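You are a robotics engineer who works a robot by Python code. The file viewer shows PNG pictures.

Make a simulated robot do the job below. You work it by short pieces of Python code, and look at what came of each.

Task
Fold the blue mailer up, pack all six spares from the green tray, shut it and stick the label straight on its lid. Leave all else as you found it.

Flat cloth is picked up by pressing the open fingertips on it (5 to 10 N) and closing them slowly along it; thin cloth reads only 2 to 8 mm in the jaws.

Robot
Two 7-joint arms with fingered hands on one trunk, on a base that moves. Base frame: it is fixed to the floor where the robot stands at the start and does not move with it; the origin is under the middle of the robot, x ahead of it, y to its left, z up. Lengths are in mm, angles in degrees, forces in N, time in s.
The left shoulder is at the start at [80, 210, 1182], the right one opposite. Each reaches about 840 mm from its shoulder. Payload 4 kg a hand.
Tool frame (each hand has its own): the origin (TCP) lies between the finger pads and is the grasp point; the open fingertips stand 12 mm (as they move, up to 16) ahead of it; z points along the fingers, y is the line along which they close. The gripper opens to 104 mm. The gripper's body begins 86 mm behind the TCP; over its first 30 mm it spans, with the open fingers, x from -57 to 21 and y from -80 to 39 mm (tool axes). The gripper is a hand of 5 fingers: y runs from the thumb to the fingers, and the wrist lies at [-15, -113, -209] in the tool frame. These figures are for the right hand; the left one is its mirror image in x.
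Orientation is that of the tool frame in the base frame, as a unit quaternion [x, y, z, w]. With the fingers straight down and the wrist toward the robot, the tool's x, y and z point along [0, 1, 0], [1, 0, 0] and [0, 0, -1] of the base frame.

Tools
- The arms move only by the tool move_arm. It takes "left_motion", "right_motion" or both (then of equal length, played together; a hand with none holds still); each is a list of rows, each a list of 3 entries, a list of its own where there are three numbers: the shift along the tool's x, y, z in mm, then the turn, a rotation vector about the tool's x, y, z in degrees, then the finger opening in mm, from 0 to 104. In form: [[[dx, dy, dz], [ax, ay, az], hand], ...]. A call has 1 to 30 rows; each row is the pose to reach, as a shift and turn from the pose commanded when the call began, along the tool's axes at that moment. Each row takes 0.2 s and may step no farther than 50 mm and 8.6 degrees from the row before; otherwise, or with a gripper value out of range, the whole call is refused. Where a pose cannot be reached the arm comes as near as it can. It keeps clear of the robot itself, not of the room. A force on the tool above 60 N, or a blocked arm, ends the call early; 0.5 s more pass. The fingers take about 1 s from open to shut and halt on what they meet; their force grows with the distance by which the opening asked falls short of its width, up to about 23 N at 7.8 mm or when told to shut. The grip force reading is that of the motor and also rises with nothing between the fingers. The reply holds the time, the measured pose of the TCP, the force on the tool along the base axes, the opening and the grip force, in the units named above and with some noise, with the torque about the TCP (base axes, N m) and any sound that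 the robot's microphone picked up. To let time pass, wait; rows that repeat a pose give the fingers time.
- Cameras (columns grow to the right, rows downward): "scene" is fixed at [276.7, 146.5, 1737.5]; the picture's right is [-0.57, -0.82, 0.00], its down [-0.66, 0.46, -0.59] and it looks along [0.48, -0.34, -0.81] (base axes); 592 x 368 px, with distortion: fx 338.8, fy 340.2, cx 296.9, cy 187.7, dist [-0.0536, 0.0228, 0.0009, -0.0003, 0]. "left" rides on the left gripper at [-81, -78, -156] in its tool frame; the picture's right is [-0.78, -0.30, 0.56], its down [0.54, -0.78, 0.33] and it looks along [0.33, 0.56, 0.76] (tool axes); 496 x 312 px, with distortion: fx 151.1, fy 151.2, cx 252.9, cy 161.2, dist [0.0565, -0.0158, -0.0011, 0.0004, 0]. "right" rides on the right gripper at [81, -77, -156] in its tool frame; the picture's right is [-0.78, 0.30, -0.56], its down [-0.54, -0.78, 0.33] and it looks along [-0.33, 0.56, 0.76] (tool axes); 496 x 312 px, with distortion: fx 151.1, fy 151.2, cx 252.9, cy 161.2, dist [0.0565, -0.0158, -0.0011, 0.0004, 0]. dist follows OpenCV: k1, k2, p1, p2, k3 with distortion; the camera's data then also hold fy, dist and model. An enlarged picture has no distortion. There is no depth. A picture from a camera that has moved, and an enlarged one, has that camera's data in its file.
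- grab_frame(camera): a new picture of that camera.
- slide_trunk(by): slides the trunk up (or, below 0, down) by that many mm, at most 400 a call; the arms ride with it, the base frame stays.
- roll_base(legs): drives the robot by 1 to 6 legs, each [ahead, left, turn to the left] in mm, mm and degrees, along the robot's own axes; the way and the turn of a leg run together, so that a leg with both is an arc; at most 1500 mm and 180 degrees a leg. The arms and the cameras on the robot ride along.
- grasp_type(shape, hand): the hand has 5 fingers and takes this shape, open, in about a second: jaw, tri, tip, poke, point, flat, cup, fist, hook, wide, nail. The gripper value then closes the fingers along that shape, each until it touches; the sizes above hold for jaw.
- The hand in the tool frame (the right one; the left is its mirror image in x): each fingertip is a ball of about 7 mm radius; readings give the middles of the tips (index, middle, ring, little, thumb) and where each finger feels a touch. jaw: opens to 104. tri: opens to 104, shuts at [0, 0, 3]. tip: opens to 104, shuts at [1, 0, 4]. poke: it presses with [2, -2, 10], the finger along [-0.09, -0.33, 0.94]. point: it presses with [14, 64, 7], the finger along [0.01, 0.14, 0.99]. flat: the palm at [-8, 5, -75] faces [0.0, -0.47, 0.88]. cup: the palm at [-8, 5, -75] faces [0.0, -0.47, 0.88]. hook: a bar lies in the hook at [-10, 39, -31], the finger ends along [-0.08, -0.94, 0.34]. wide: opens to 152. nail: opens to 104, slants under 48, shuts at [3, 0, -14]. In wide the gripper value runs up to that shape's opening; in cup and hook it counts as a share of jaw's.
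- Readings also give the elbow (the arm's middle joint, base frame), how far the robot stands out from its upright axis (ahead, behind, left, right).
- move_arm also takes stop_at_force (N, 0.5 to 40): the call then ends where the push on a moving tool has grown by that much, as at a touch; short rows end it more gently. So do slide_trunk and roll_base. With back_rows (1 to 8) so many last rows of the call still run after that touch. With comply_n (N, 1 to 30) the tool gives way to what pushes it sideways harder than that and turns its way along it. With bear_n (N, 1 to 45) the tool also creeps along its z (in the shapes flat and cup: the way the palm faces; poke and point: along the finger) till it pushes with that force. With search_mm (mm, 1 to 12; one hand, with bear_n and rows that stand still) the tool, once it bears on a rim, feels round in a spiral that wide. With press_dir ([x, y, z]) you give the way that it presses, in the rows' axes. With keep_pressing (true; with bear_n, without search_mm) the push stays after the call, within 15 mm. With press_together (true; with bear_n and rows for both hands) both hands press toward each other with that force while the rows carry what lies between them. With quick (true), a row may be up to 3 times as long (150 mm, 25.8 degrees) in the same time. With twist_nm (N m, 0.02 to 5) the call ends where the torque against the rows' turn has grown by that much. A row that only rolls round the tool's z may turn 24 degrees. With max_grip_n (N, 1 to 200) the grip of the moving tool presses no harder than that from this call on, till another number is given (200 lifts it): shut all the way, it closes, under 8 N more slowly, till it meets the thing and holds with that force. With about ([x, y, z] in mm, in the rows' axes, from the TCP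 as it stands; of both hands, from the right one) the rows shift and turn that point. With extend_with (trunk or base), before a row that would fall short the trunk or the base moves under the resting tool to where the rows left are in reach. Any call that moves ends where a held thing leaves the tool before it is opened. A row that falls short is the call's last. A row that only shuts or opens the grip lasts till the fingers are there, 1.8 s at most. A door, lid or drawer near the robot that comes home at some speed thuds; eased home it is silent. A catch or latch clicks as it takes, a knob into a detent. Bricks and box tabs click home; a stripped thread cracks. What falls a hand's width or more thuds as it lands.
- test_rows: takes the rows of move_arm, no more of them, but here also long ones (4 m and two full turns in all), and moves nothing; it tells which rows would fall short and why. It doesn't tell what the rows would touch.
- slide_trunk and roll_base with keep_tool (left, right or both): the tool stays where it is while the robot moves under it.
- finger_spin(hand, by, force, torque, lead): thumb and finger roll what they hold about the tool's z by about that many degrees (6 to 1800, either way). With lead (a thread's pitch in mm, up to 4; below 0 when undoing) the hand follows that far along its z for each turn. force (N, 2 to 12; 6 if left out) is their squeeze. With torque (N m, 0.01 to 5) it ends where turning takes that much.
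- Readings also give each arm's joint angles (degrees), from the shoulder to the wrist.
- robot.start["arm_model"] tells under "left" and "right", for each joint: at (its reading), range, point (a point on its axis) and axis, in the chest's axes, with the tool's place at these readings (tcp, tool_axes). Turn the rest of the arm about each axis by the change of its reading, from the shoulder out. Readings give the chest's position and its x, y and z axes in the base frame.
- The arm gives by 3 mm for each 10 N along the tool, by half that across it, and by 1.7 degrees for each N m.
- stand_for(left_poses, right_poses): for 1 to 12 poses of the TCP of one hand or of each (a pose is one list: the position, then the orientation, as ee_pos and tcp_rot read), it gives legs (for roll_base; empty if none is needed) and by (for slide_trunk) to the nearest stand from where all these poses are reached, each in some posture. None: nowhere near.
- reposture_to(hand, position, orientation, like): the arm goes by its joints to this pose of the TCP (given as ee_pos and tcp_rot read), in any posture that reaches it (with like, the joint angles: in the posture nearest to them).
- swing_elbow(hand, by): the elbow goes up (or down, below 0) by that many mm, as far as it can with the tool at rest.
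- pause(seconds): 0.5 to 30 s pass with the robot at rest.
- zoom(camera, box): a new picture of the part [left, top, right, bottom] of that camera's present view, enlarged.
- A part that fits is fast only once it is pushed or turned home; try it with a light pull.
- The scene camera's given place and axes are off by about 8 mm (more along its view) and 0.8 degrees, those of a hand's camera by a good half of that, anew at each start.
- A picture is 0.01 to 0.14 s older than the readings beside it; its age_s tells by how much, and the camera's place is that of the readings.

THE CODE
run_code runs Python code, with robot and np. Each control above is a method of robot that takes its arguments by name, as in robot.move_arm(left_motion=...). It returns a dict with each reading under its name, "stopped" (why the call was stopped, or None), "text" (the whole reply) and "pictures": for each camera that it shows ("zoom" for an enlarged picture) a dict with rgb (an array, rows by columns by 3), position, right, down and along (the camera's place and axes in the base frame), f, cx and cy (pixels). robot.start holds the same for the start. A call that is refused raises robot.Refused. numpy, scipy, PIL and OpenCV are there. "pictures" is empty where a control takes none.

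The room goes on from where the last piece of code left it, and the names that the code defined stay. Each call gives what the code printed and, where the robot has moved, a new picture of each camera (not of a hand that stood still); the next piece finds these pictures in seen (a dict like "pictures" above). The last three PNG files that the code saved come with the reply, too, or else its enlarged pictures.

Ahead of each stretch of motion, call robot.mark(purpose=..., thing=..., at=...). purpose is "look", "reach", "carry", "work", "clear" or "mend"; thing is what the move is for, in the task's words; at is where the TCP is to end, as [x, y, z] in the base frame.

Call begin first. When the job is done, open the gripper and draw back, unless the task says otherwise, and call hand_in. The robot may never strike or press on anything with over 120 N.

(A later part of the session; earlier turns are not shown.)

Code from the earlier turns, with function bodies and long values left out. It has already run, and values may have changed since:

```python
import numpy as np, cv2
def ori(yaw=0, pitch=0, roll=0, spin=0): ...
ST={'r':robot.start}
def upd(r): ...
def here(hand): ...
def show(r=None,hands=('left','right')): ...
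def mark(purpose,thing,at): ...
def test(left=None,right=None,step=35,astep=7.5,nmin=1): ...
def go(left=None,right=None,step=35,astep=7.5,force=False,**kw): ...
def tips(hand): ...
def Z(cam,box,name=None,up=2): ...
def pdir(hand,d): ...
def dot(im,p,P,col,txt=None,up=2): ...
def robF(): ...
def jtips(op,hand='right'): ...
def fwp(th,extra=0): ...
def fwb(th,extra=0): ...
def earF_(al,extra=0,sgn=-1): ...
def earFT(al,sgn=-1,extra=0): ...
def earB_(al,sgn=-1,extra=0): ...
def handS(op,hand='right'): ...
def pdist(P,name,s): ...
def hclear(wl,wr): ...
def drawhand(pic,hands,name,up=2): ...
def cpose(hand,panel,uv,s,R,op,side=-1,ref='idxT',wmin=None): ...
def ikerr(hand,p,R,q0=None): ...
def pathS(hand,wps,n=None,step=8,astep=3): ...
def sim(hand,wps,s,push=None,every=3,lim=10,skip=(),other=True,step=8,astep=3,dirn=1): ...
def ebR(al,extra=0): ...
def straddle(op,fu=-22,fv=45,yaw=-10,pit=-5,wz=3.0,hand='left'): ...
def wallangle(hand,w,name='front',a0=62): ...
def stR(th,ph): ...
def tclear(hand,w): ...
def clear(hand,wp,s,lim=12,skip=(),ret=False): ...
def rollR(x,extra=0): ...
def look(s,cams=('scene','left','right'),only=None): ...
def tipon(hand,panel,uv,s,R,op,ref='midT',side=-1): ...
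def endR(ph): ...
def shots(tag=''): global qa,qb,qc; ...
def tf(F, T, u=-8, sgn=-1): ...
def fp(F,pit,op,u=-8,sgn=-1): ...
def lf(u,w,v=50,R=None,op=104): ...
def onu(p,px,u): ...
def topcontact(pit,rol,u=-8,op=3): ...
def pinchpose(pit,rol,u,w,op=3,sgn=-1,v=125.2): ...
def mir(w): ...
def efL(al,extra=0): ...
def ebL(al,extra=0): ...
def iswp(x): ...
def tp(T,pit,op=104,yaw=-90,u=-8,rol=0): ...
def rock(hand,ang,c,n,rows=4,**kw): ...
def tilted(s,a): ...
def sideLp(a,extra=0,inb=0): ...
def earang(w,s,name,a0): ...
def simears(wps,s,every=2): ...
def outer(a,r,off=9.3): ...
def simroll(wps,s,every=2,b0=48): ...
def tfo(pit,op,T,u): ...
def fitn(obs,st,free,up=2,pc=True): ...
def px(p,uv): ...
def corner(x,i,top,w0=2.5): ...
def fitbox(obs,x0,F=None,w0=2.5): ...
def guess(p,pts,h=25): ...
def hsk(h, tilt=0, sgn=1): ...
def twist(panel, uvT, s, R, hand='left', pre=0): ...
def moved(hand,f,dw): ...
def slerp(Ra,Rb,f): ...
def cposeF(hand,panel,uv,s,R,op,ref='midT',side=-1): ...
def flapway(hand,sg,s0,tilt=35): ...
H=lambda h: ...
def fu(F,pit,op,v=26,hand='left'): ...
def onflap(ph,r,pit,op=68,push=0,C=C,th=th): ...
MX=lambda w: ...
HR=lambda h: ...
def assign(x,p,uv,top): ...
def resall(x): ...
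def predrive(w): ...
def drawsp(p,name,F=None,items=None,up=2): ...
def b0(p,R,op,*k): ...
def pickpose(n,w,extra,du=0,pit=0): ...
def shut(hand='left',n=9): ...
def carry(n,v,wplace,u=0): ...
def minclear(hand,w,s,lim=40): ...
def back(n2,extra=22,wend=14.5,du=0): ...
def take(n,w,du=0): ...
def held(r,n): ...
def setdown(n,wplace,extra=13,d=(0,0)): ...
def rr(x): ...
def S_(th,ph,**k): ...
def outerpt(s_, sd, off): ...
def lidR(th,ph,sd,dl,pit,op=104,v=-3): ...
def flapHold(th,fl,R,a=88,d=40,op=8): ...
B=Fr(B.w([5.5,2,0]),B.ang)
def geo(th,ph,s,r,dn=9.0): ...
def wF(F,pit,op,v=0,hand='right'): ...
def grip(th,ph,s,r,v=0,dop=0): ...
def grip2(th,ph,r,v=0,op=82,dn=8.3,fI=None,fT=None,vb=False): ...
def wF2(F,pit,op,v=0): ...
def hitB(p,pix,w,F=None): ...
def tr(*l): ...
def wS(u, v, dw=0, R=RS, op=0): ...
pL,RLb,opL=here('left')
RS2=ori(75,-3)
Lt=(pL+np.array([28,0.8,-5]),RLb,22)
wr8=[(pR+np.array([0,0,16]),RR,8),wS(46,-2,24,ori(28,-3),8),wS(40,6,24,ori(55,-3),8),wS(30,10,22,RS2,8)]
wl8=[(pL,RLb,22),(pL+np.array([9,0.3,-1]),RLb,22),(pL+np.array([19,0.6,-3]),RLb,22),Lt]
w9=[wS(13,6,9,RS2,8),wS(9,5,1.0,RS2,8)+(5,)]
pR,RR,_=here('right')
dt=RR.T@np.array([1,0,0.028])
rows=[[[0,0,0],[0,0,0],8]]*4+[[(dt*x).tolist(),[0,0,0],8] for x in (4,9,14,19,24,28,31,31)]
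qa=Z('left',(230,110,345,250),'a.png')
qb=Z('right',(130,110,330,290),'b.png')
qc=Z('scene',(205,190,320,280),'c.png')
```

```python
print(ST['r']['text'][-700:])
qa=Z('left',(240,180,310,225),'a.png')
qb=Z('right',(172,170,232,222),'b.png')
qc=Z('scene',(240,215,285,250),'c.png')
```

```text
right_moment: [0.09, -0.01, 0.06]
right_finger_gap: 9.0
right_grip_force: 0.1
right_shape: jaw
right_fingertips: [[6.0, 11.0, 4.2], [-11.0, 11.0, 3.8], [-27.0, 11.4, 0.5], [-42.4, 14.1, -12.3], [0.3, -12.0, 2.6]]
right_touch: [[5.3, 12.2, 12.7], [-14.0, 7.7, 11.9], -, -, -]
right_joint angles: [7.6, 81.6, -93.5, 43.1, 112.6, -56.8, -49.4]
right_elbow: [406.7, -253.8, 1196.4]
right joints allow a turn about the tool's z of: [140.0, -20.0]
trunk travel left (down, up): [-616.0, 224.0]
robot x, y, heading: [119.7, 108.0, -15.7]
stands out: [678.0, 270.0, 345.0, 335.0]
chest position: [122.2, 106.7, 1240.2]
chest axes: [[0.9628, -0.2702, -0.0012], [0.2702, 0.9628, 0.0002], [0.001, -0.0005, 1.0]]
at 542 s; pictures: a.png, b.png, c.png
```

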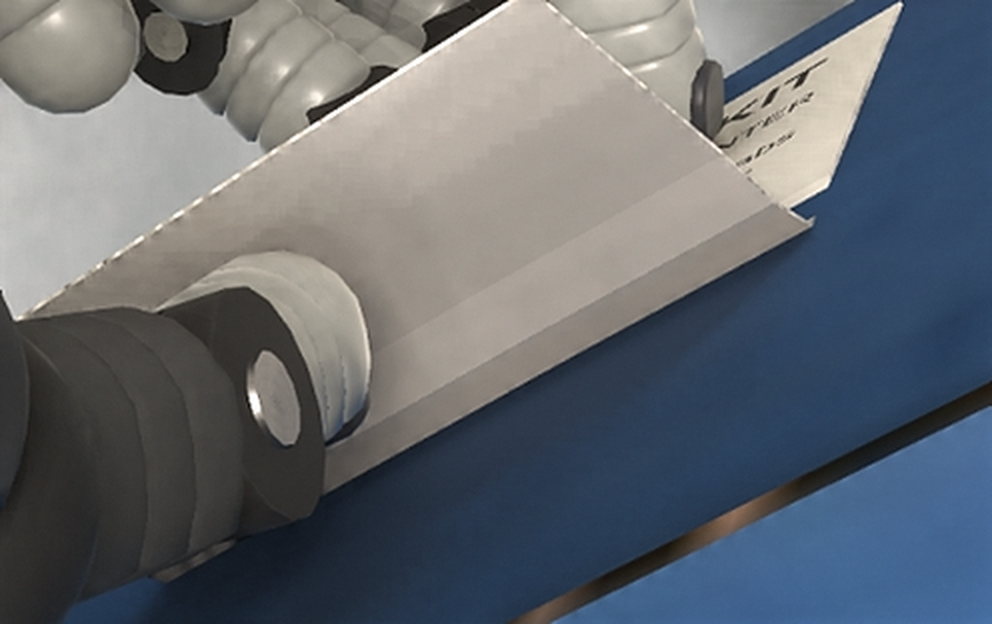

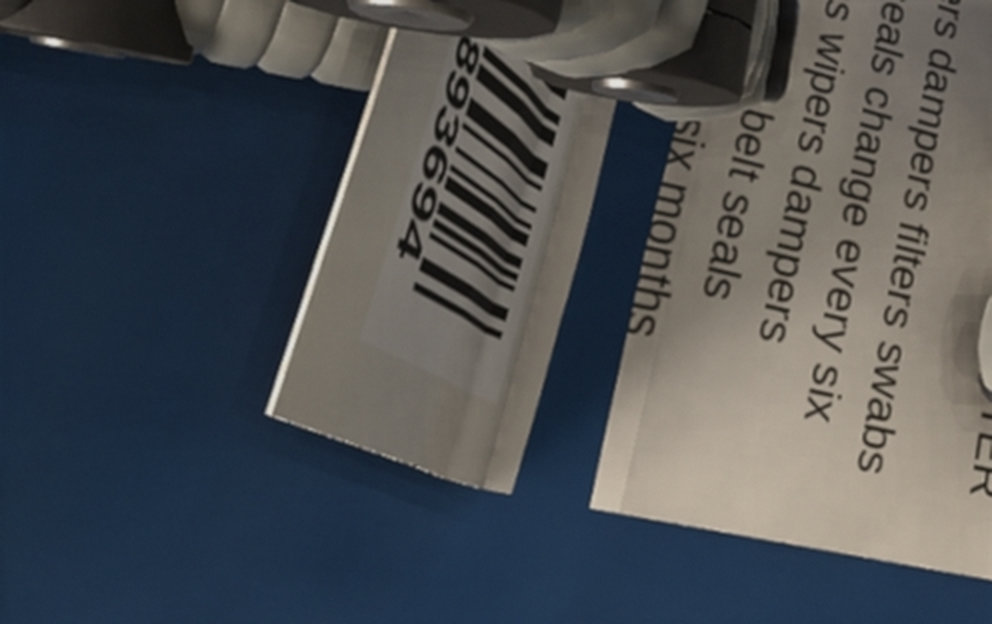

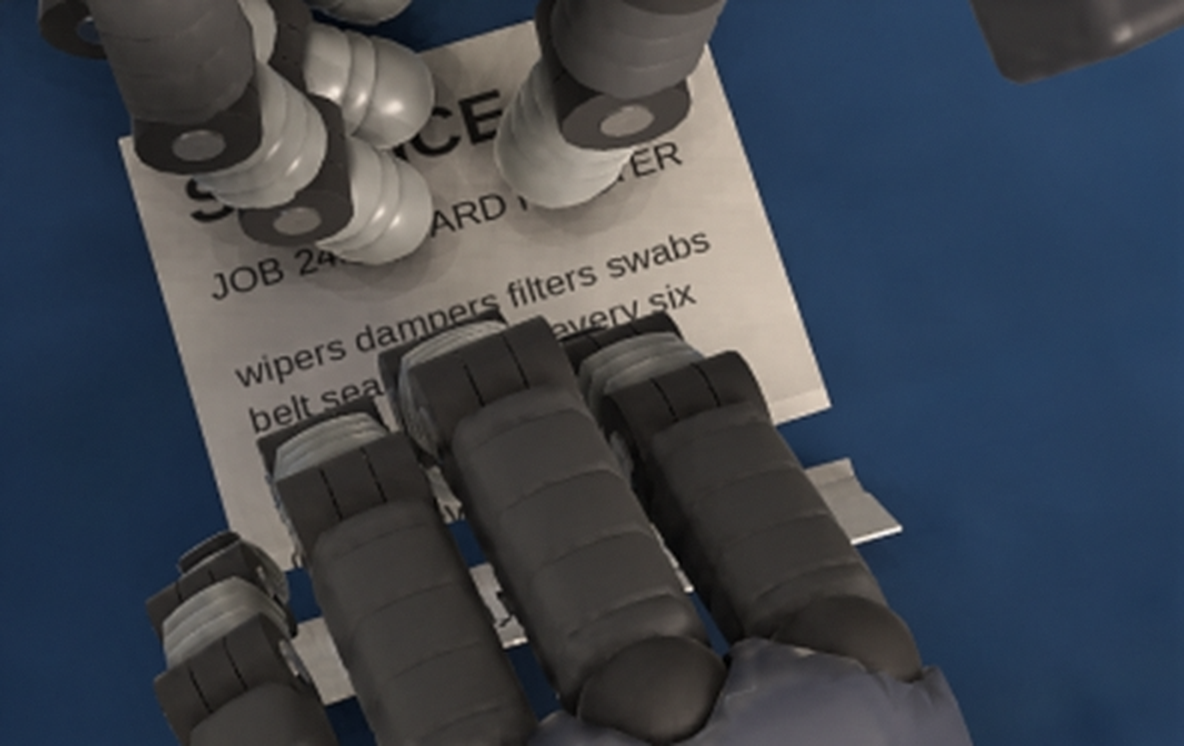

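```python
p,R,op=here('left')
w10=[(p+np.array([-12,0,-1]),R,22)]
mark('clear','label',w10[-1][0])
r=go(left=w10,step=3,astep=4,stop_at_force=5)
qa=Z('left',(230,160,330,235),'a.png')
qb=Z('right',(150,140,270,235),'b.png')
```

```text
t=543.9 stopped=None
 left: p=[-59.3, 0.0, 110.2] F=[0.0, 0.3, -0.1] gap=21.6 grip=0.1 q=[40, 16, -98, 90, 94, 63, -84] elb=[-450.0, 257.0, 102.0]
 right: p=[25.3, -1.1, 89.5] F=[-4.1, 0.1, 9.8] gap=9.1 grip=0.0 q=[8, 82, -94, 43, 113, -57, -49] elb=[-217.0, -295.0, 347.0]
  | right_still pressing with: 9
  | right_touch: [[7.8, 12.1, 12.6], [-11.1, 9.2, 12.5], -, -, -]
  | left joints allow a turn about the tool's z of: [90.0, -240.0]
at 544 s; pictures: scene, left, a.png, b.png
```

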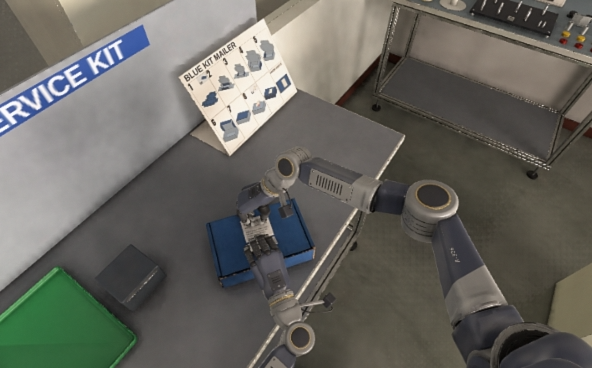

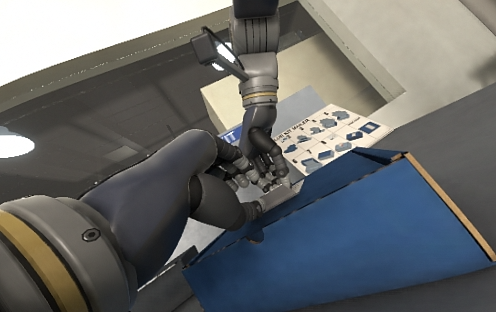

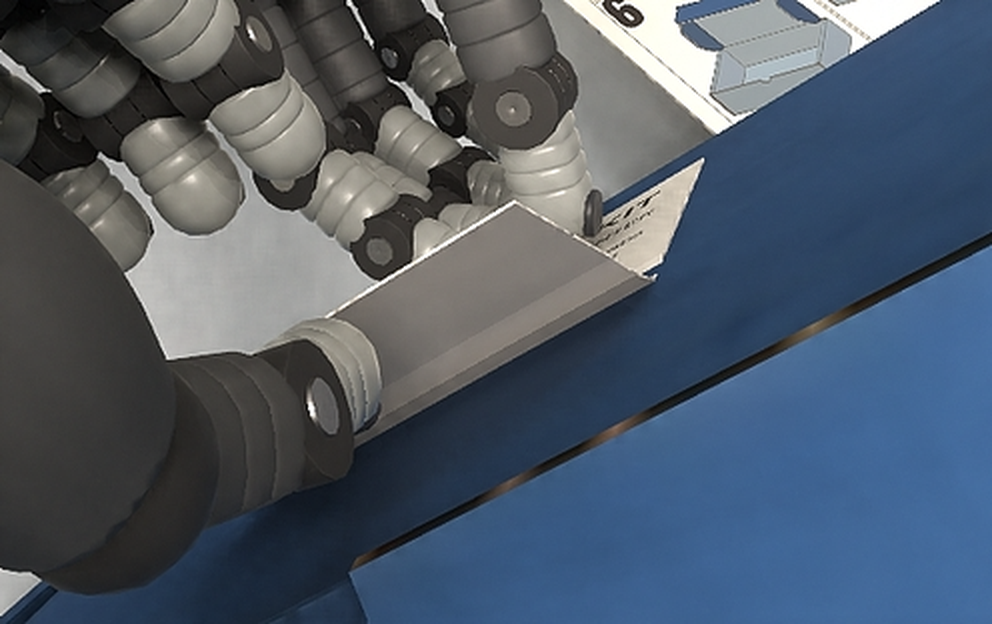

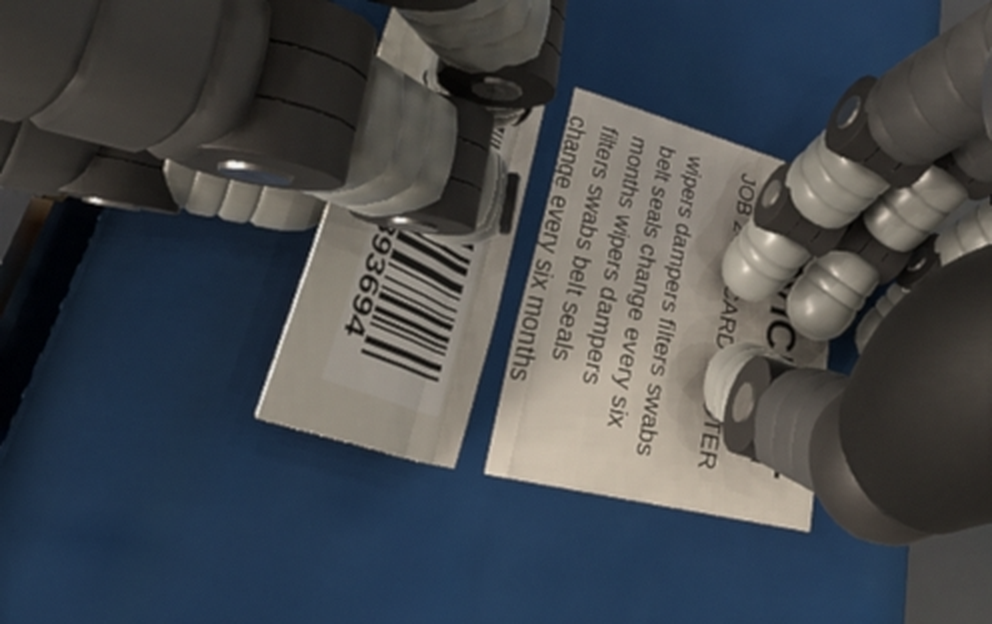

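```python
p,R,op=here('left')
w11=[(p+np.array([-20,0,1]),R,22,10),(p+np.array([-48,22,14]),ori(2,58),26),(np.array([-150,110,165.]),ori(-8,50),30)]
print(test(left=w11,step=28,astep=6))
mark('clear','label',w11[-1][0])
r=go(left=w11,step=28,astep=6)
qa=Z('left',(250,150,390,280),'a.png')
qb=Z('right',(150,140,270,235),'b.png')
qc=Z('scene',(205,190,320,280),'c.png')
```

```text
(True, '8 rows: every row is in reach')
t=546.0 stopped=None
 left: p=[-151.5, 111.0, 164.3] F=[0.1, -0.2, -0.2] gap=28.7 grip=0.0 q=[79, 56, -140, 129, 121, 64, -83] elb=[-463.0, 443.0, 232.0]
 right: p=[26.1, -0.3, 90.1] F=[-1.9, 0.2, 8.8] gap=9.8 grip=0.1 q=[8, 82, -94, 43, 112, -56, -49] elb=[-217.0, -295.0, 347.0]
  | right_still pressing with: 9
  | right_touch: [[7.8, 11.6, 11.9], [-10.5, 9.9, 11.8], -, -, -]
  | left joints allow a turn about the tool's z of: [70.0, -180.0]
at 546 s; pictures: scene, left, a.png, b.png, c.png
```

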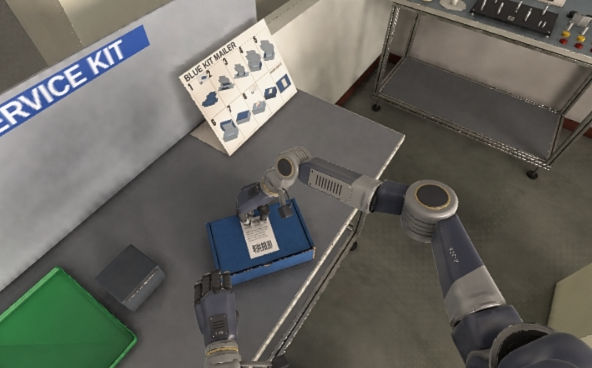

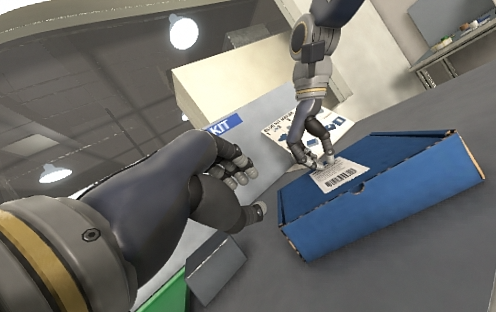

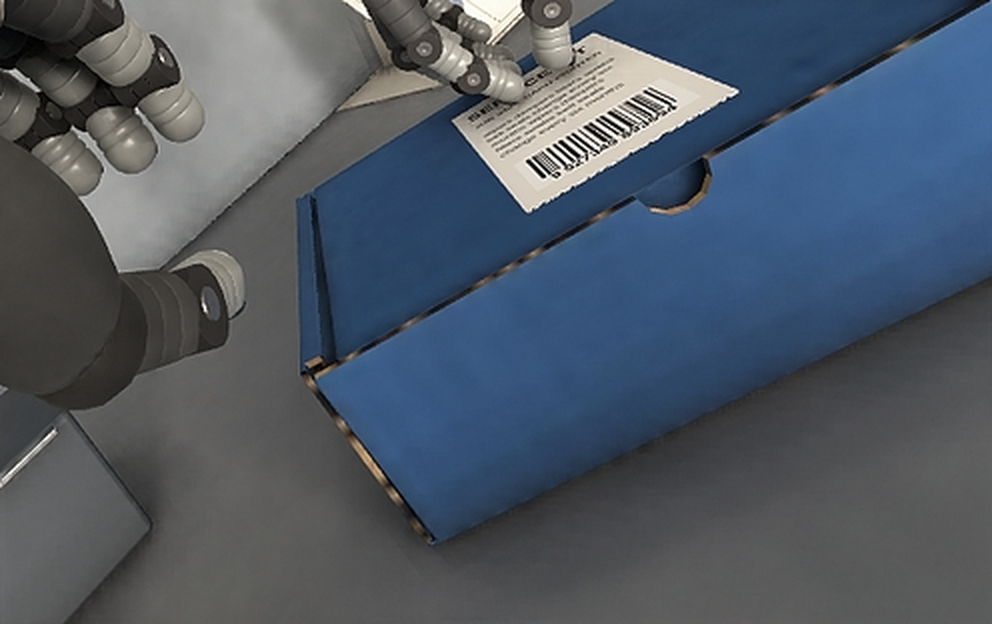

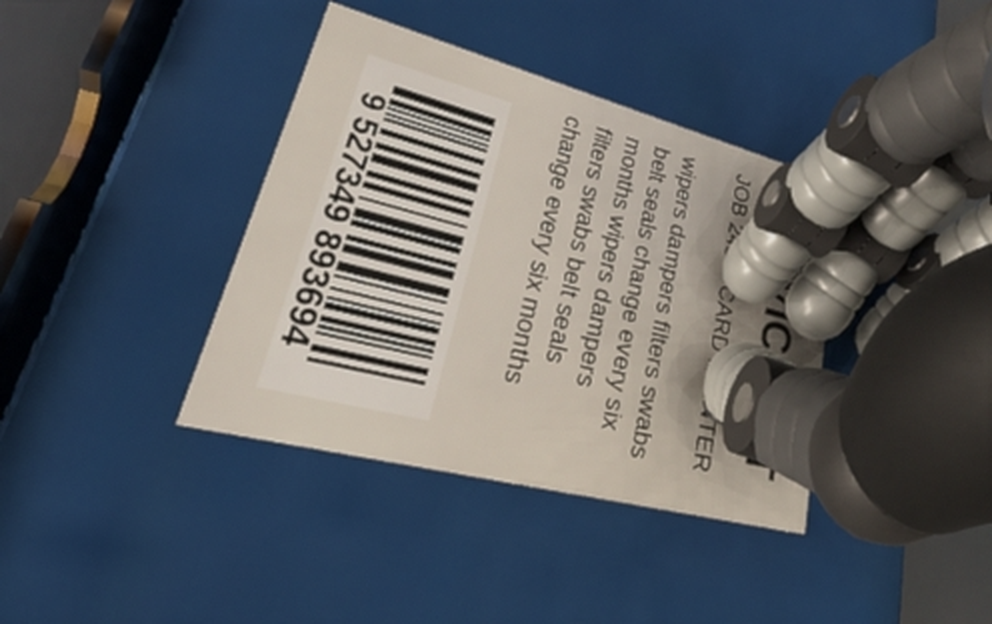

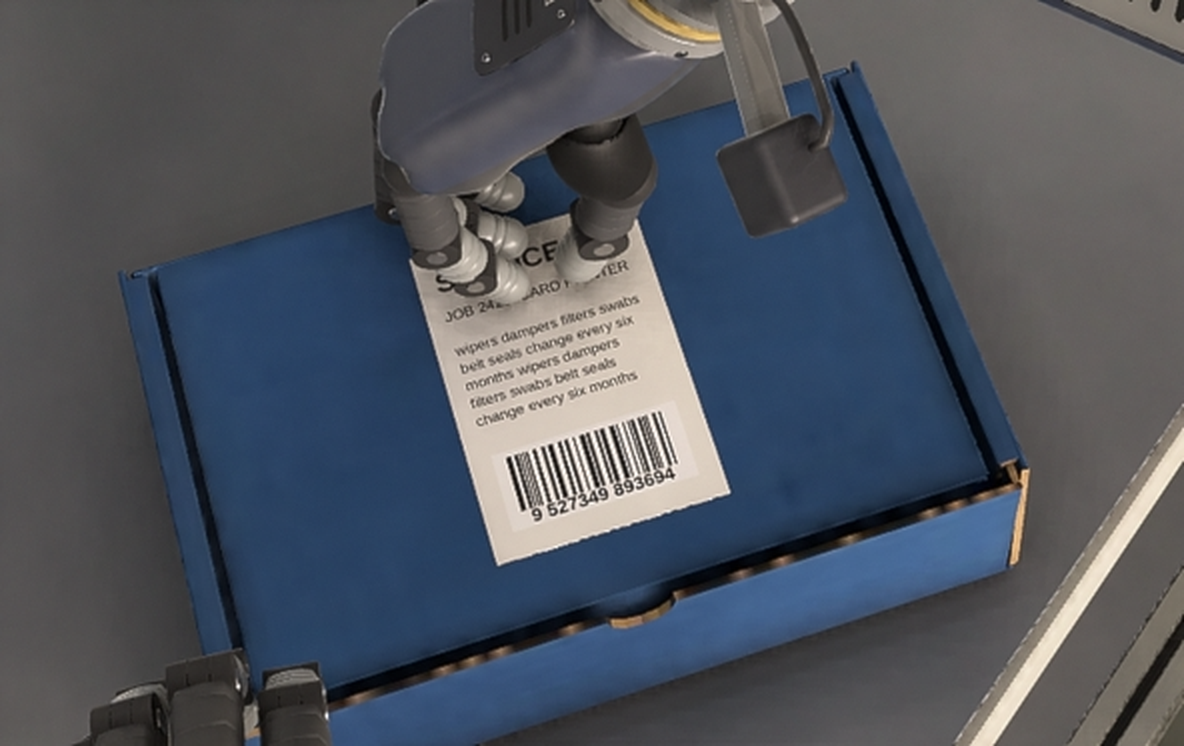

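```python
pR,RR,_=here('right')
pts=[(-5,6),(-14,10),(-26,11),(-38,11),(-50,11),(-62,11),(-73,11),(-82,10),(-87,5),(-88,-4),(-88,-14),(-87,-23),(-82,-28),(-73,-29),(-62,-29),(-50,-29),(-38,-29),(-26,-29),(-15,-29),(-6,-29),(0,-29)]
rows=[[(RR.T@np.array([a,b,0.026*a])).tolist(),[0,0,0],8] for a,b in pts]
print(robot.test_rows(right_motion=rows)['text'][:200])
mark('work','label',pR+[0,-29,0])
r=upd(robot.move_arm(right_motion=rows,bear_n=8.5,press_dir=pdir('right',[0,0,-1]),keep_pressing=True)); show()
print(tips('right'))
qb=Z('right',(130,110,330,290),'b.png')
qc=Z('scene',(205,190,320,280),'c.png')
```

```text
every row is in reach
right fingertips at the last pose, as now bent (base frame): [[709.0, -50.0, 930.0], [724.0, -58.0, 930.0], [738.0, -66.0, 934.0], [753.0, -71.0, 945.0], [703.0, -73.0, 932.0]]
t=550.6 stopped=None
 left: p=[-151.6, 110.7, 164.2] F=[-0.9, 0.4, 0.1] gap=28.7 grip=0.1 q=[79, 56, -140, 129, 121, 64, -83] elb=[-463.0, 443.0, 232.0]
 right: p=[25.4, -29.8, 89.8] F=[-3.2, -0.7, 9.3] gap=9.8 grip=0.0 q=[12, 80, -89, 46, 108, -60, -50] elb=[-229.0, -318.0, 337.0]
  | right_still pressing with: 8.5
  | right_touch: [[5.6, 12.4, 11.8], [-10.4, 10.0, 11.6], -, -, -]
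  | right joints allow a turn about the tool's z of: [150.0, -30.0]
[[ 22.9 -16.6  85. ]
 [ 39.3 -21.1  84.7]
 [ 54.4 -25.8  88.6]
 [ 70.2 -26.5 101.2]
 [ 22.  -41.5  87.8]]
at 551 s; pictures: scene, right, b.png, c.png
```

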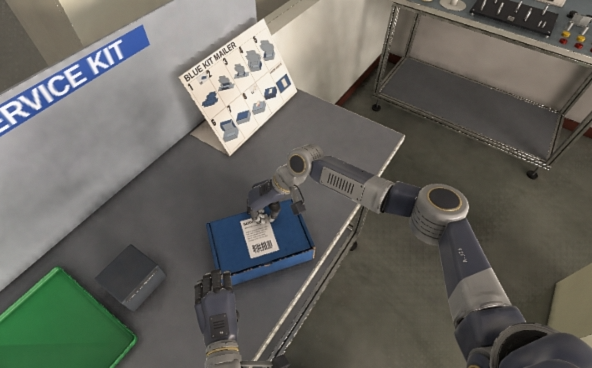

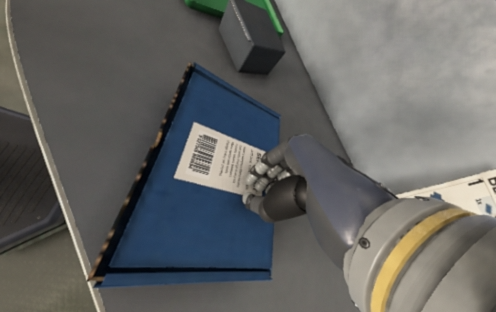

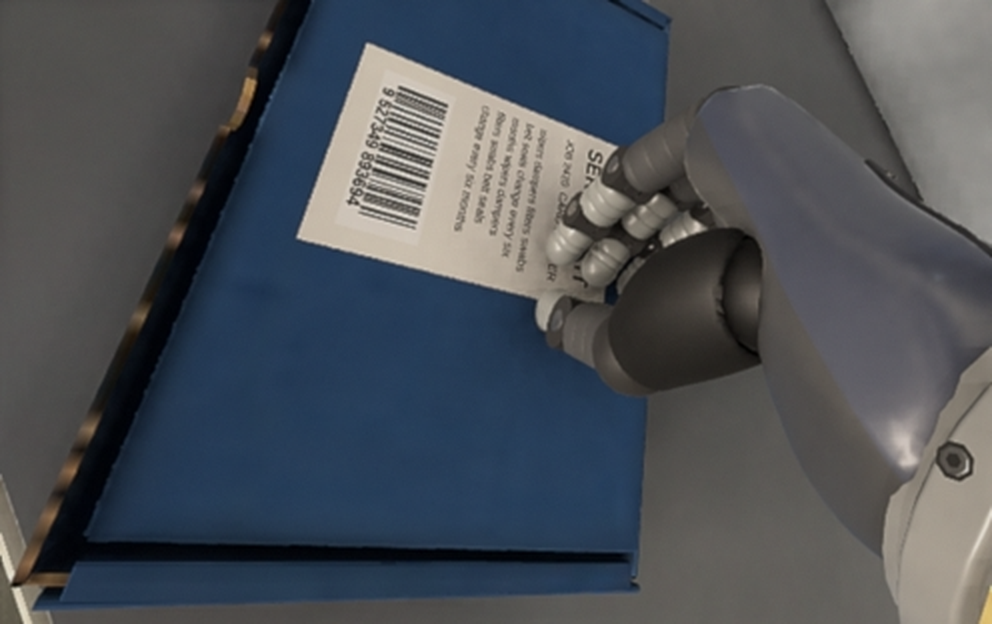

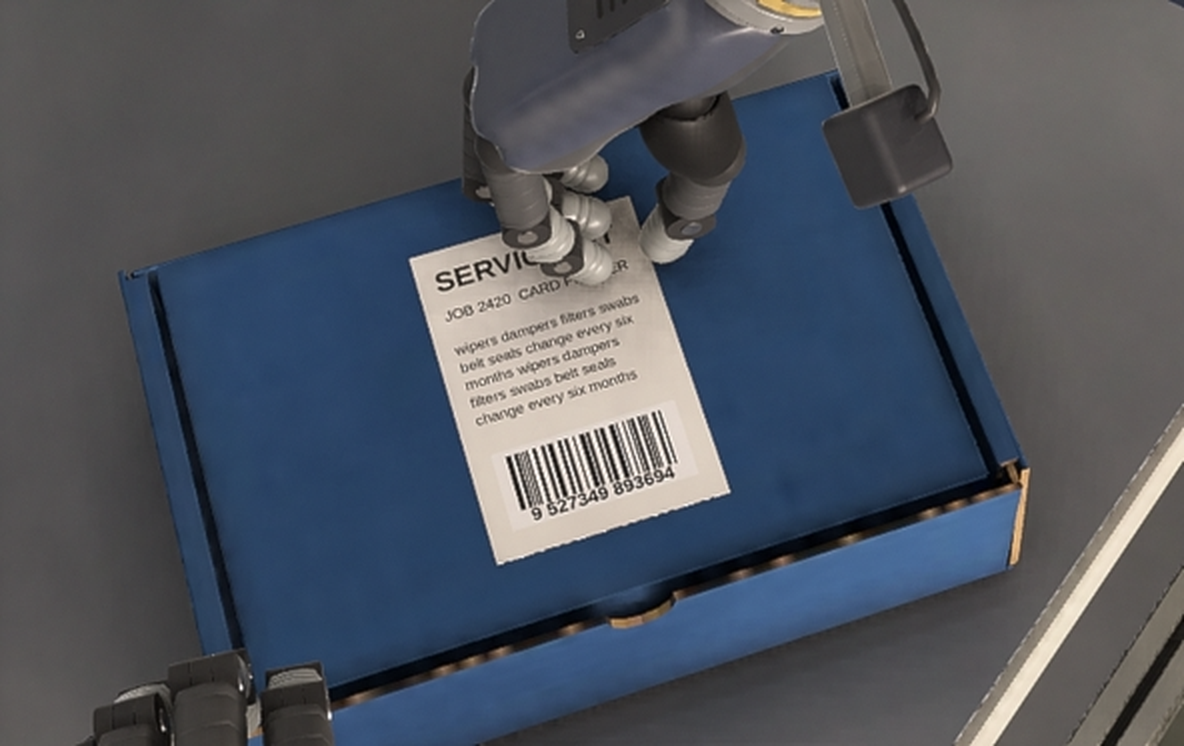

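```python
pR,RR,_=here('right'); pL,RLc,_=here('left')
wr12=[(pR+np.array([0,0,24]),RR,8,12),(np.array([12,-85,160.]),ori(68,10),40),(np.array([-15,-190,195.]),ori(58,28),85)]
wl12=[(pL+np.array([-3,5,3]),RLc,38),(pL+np.array([-12,25,13]),RLc,60),(pL+np.array([-22,50,25]),RLc,85)]
print(test(left=wl12,right=wr12,step=32,astep=7))
mark('clear','label and mailer',wr12[-1][0])
r=go(left=wl12,right=wr12,step=32,astep=7)
qa=Z('left',(260,130,480,290),'a.png')
qb=Z('right',(100,90,290,280),'b.png')
qc=Z('scene',(200,185,325,290),'c.png')
```

```text
(True, '8 rows: every row is in reach')
t=552.7 stopped=None
 left: p=[-171.6, 161.1, 189.5] F=[0.7, -0.1, -0.2] gap=86.2 grip=0.1 q=[90, 70, -144, 136, 118, 59, -73] elb=[-510.0, 479.0, 305.0]
 right: p=[-16.9, -193.5, 195.4] F=[-0.9, 0.8, -0.1] gap=85.3 grip=0.0 q=[59, 69, -79, 82, 115, -50, -54] elb=[-386.0, -481.0, 280.0]
  | left joints allow a turn about the tool's z of: [50.0, -160.0]
  | right joints allow a turn about the tool's z of: [20.0, -130.0]
at 553 s; pictures: scene, right, left, a.png, b.png, c.png
```

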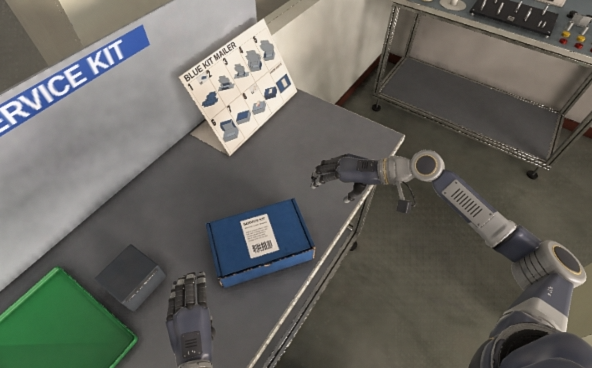

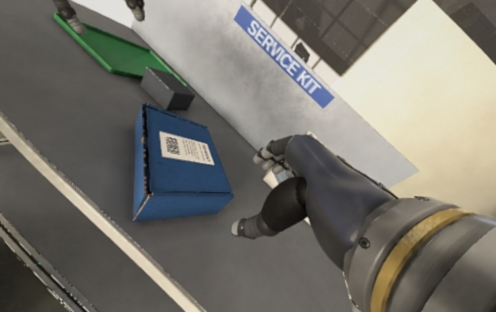

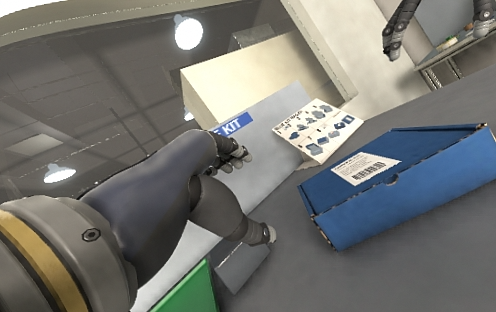

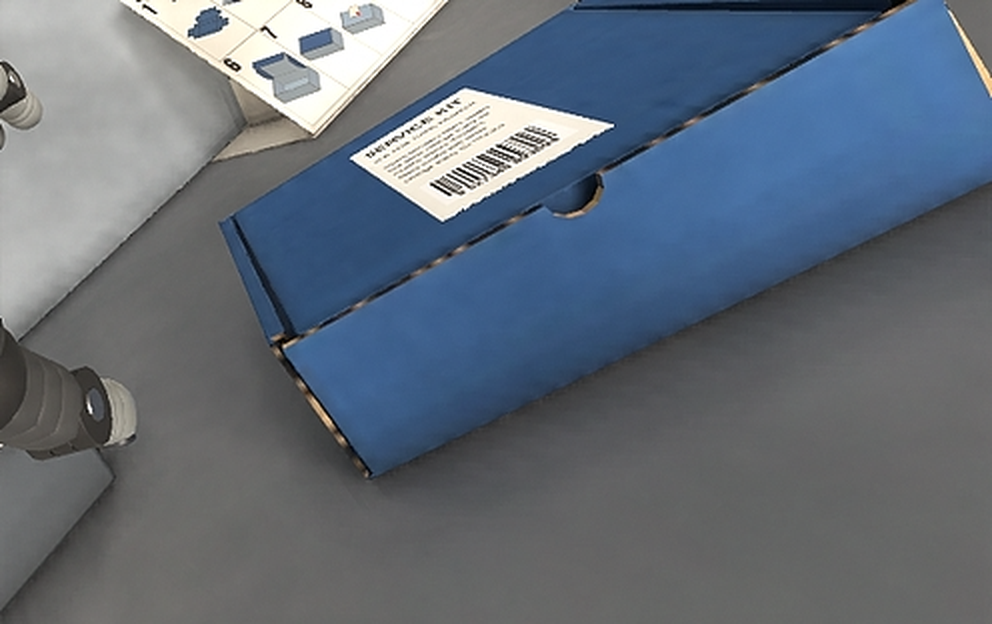

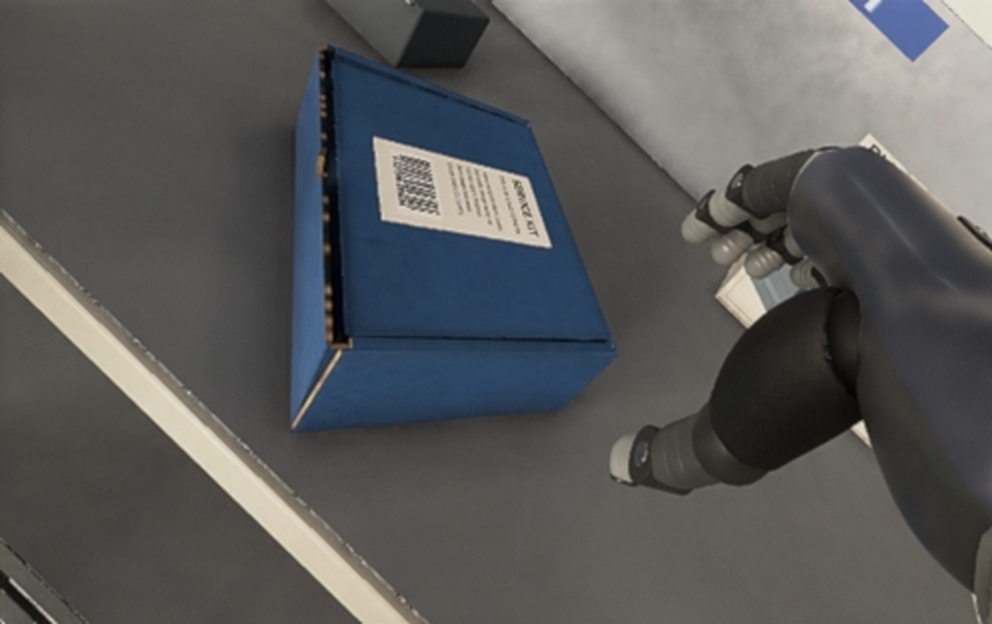

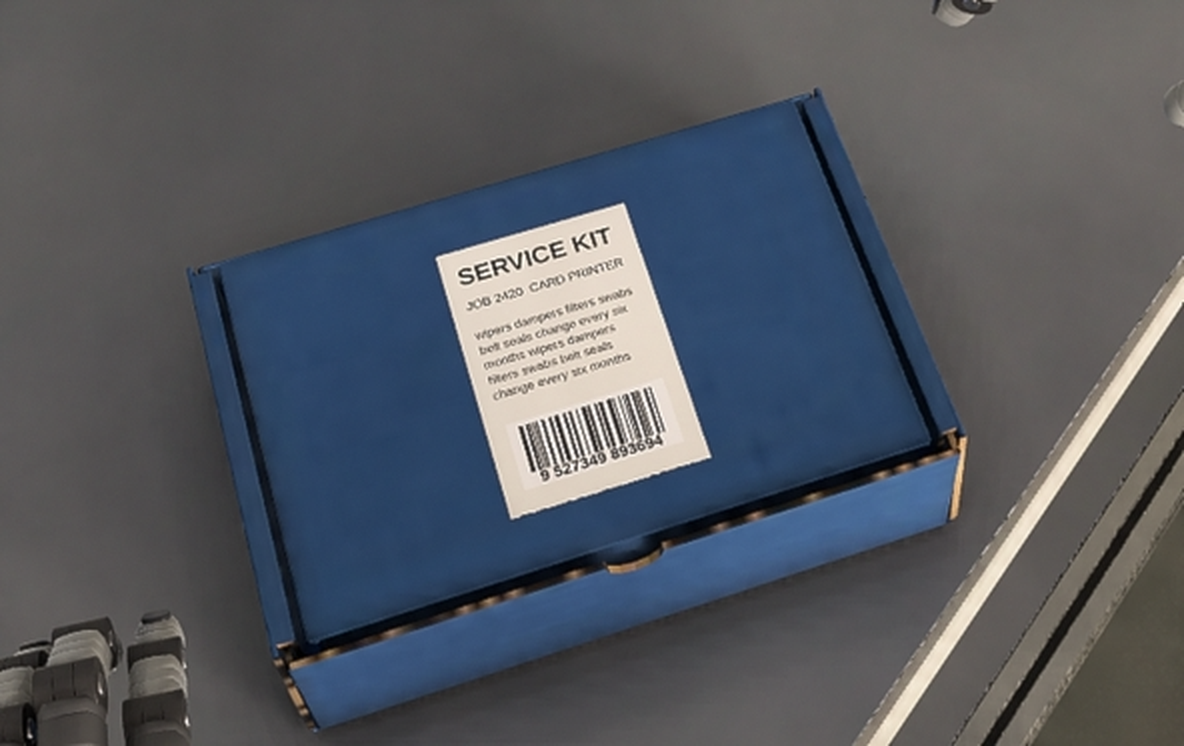

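```python
import cv2
from PIL import Image
src=np.float32([(220,266),(798,99),(930,444),(306,645)]); dst=np.float32([(79.8,117),(79.8,-117),(-79.8,-117),(-79.8,117)])
Hm=cv2.getPerspectiveTransform(src,dst)
L=cv2.perspectiveTransform(np.float32([[(436,256),(624,202),(711,457),(510,519)]]),Hm)[0]
print(L,'centre',L.mean(0)); d=(L[0]+L[1]-L[2]-L[3])/2; print('angle',np.degrees(np.arctan2(d[1],d[0])))
now=robot.grab_frame(camera='scene')['pictures']['scene']['rgb']; s0=robot.start['pictures']['scene']['rgb']
Image.fromarray(np.vstack([s0,now])).resize((888,1104),Image.LANCZOS).save('a.png')
Z('right',(30,0,200,115),'b.png')
Z('scene',(0,235,175,368),'c.png')
```

```text
[[ 57.1  37.6]
 [ 56.6 -37.6]
 [-58.1 -38.6]
 [-57.5  37.5]] centre [-0.5 -0.3]
angle 0.27930066
at 553 s; pictures: a.png, b.png, c.png
```

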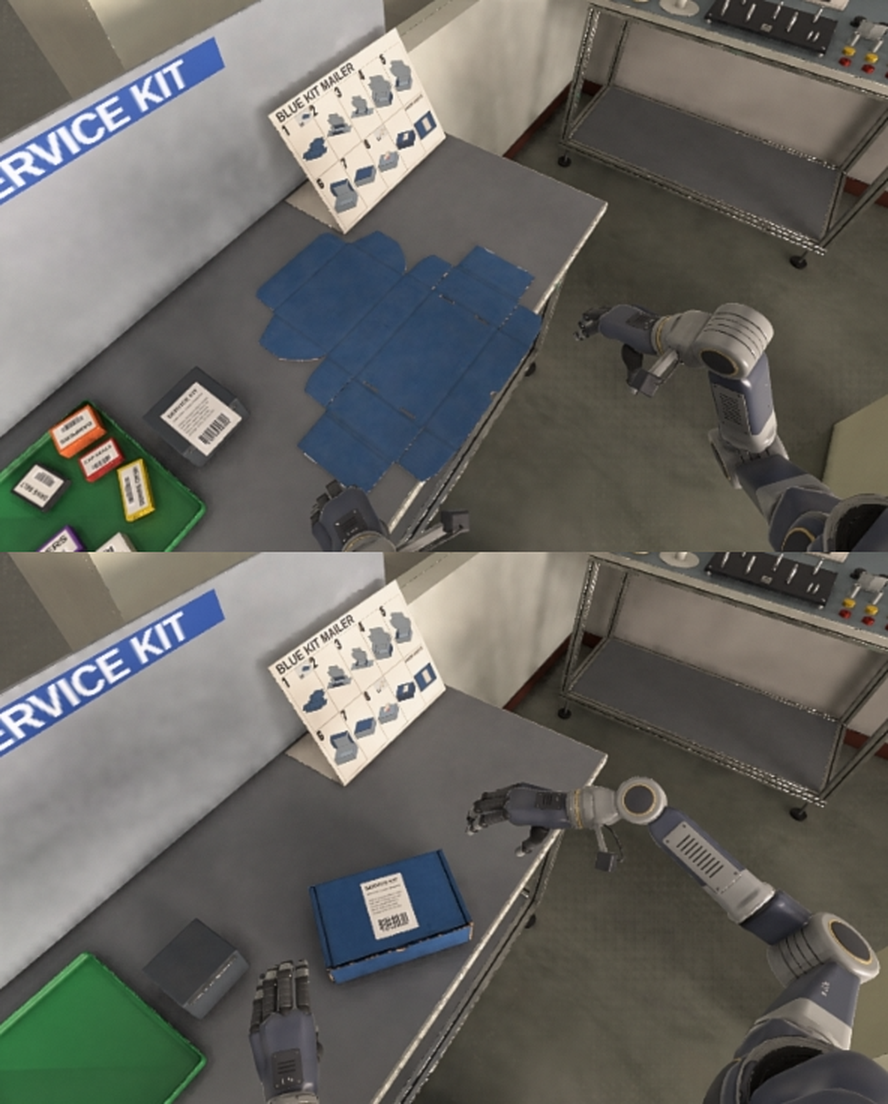

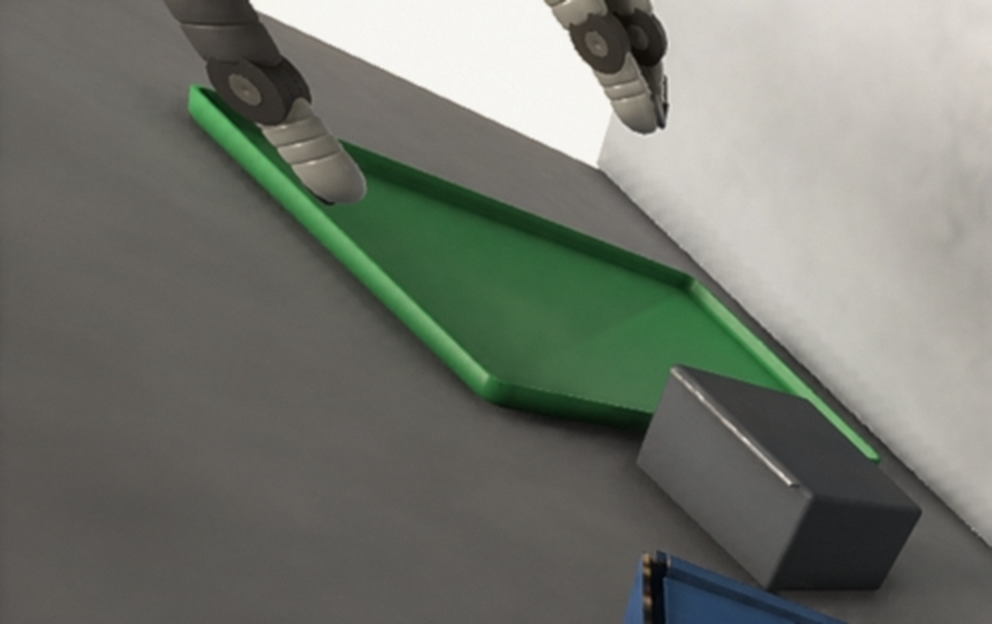

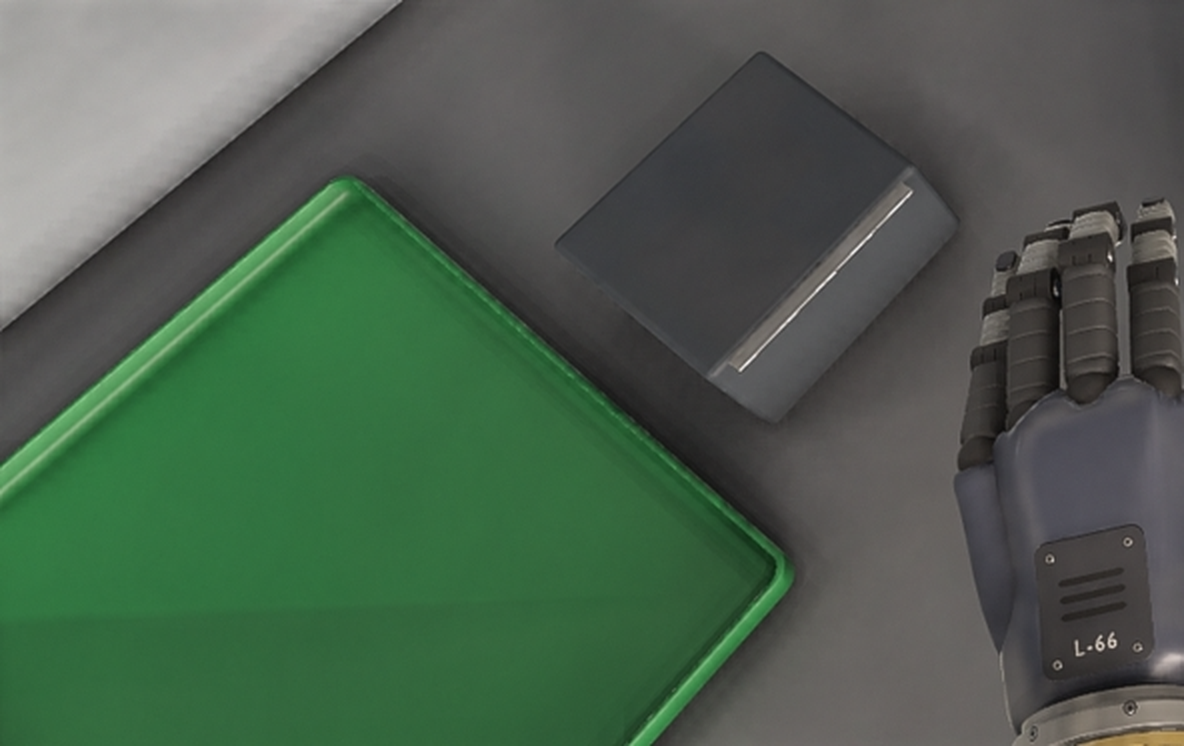

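Request:
hand_in()

```text
Handed in.
```

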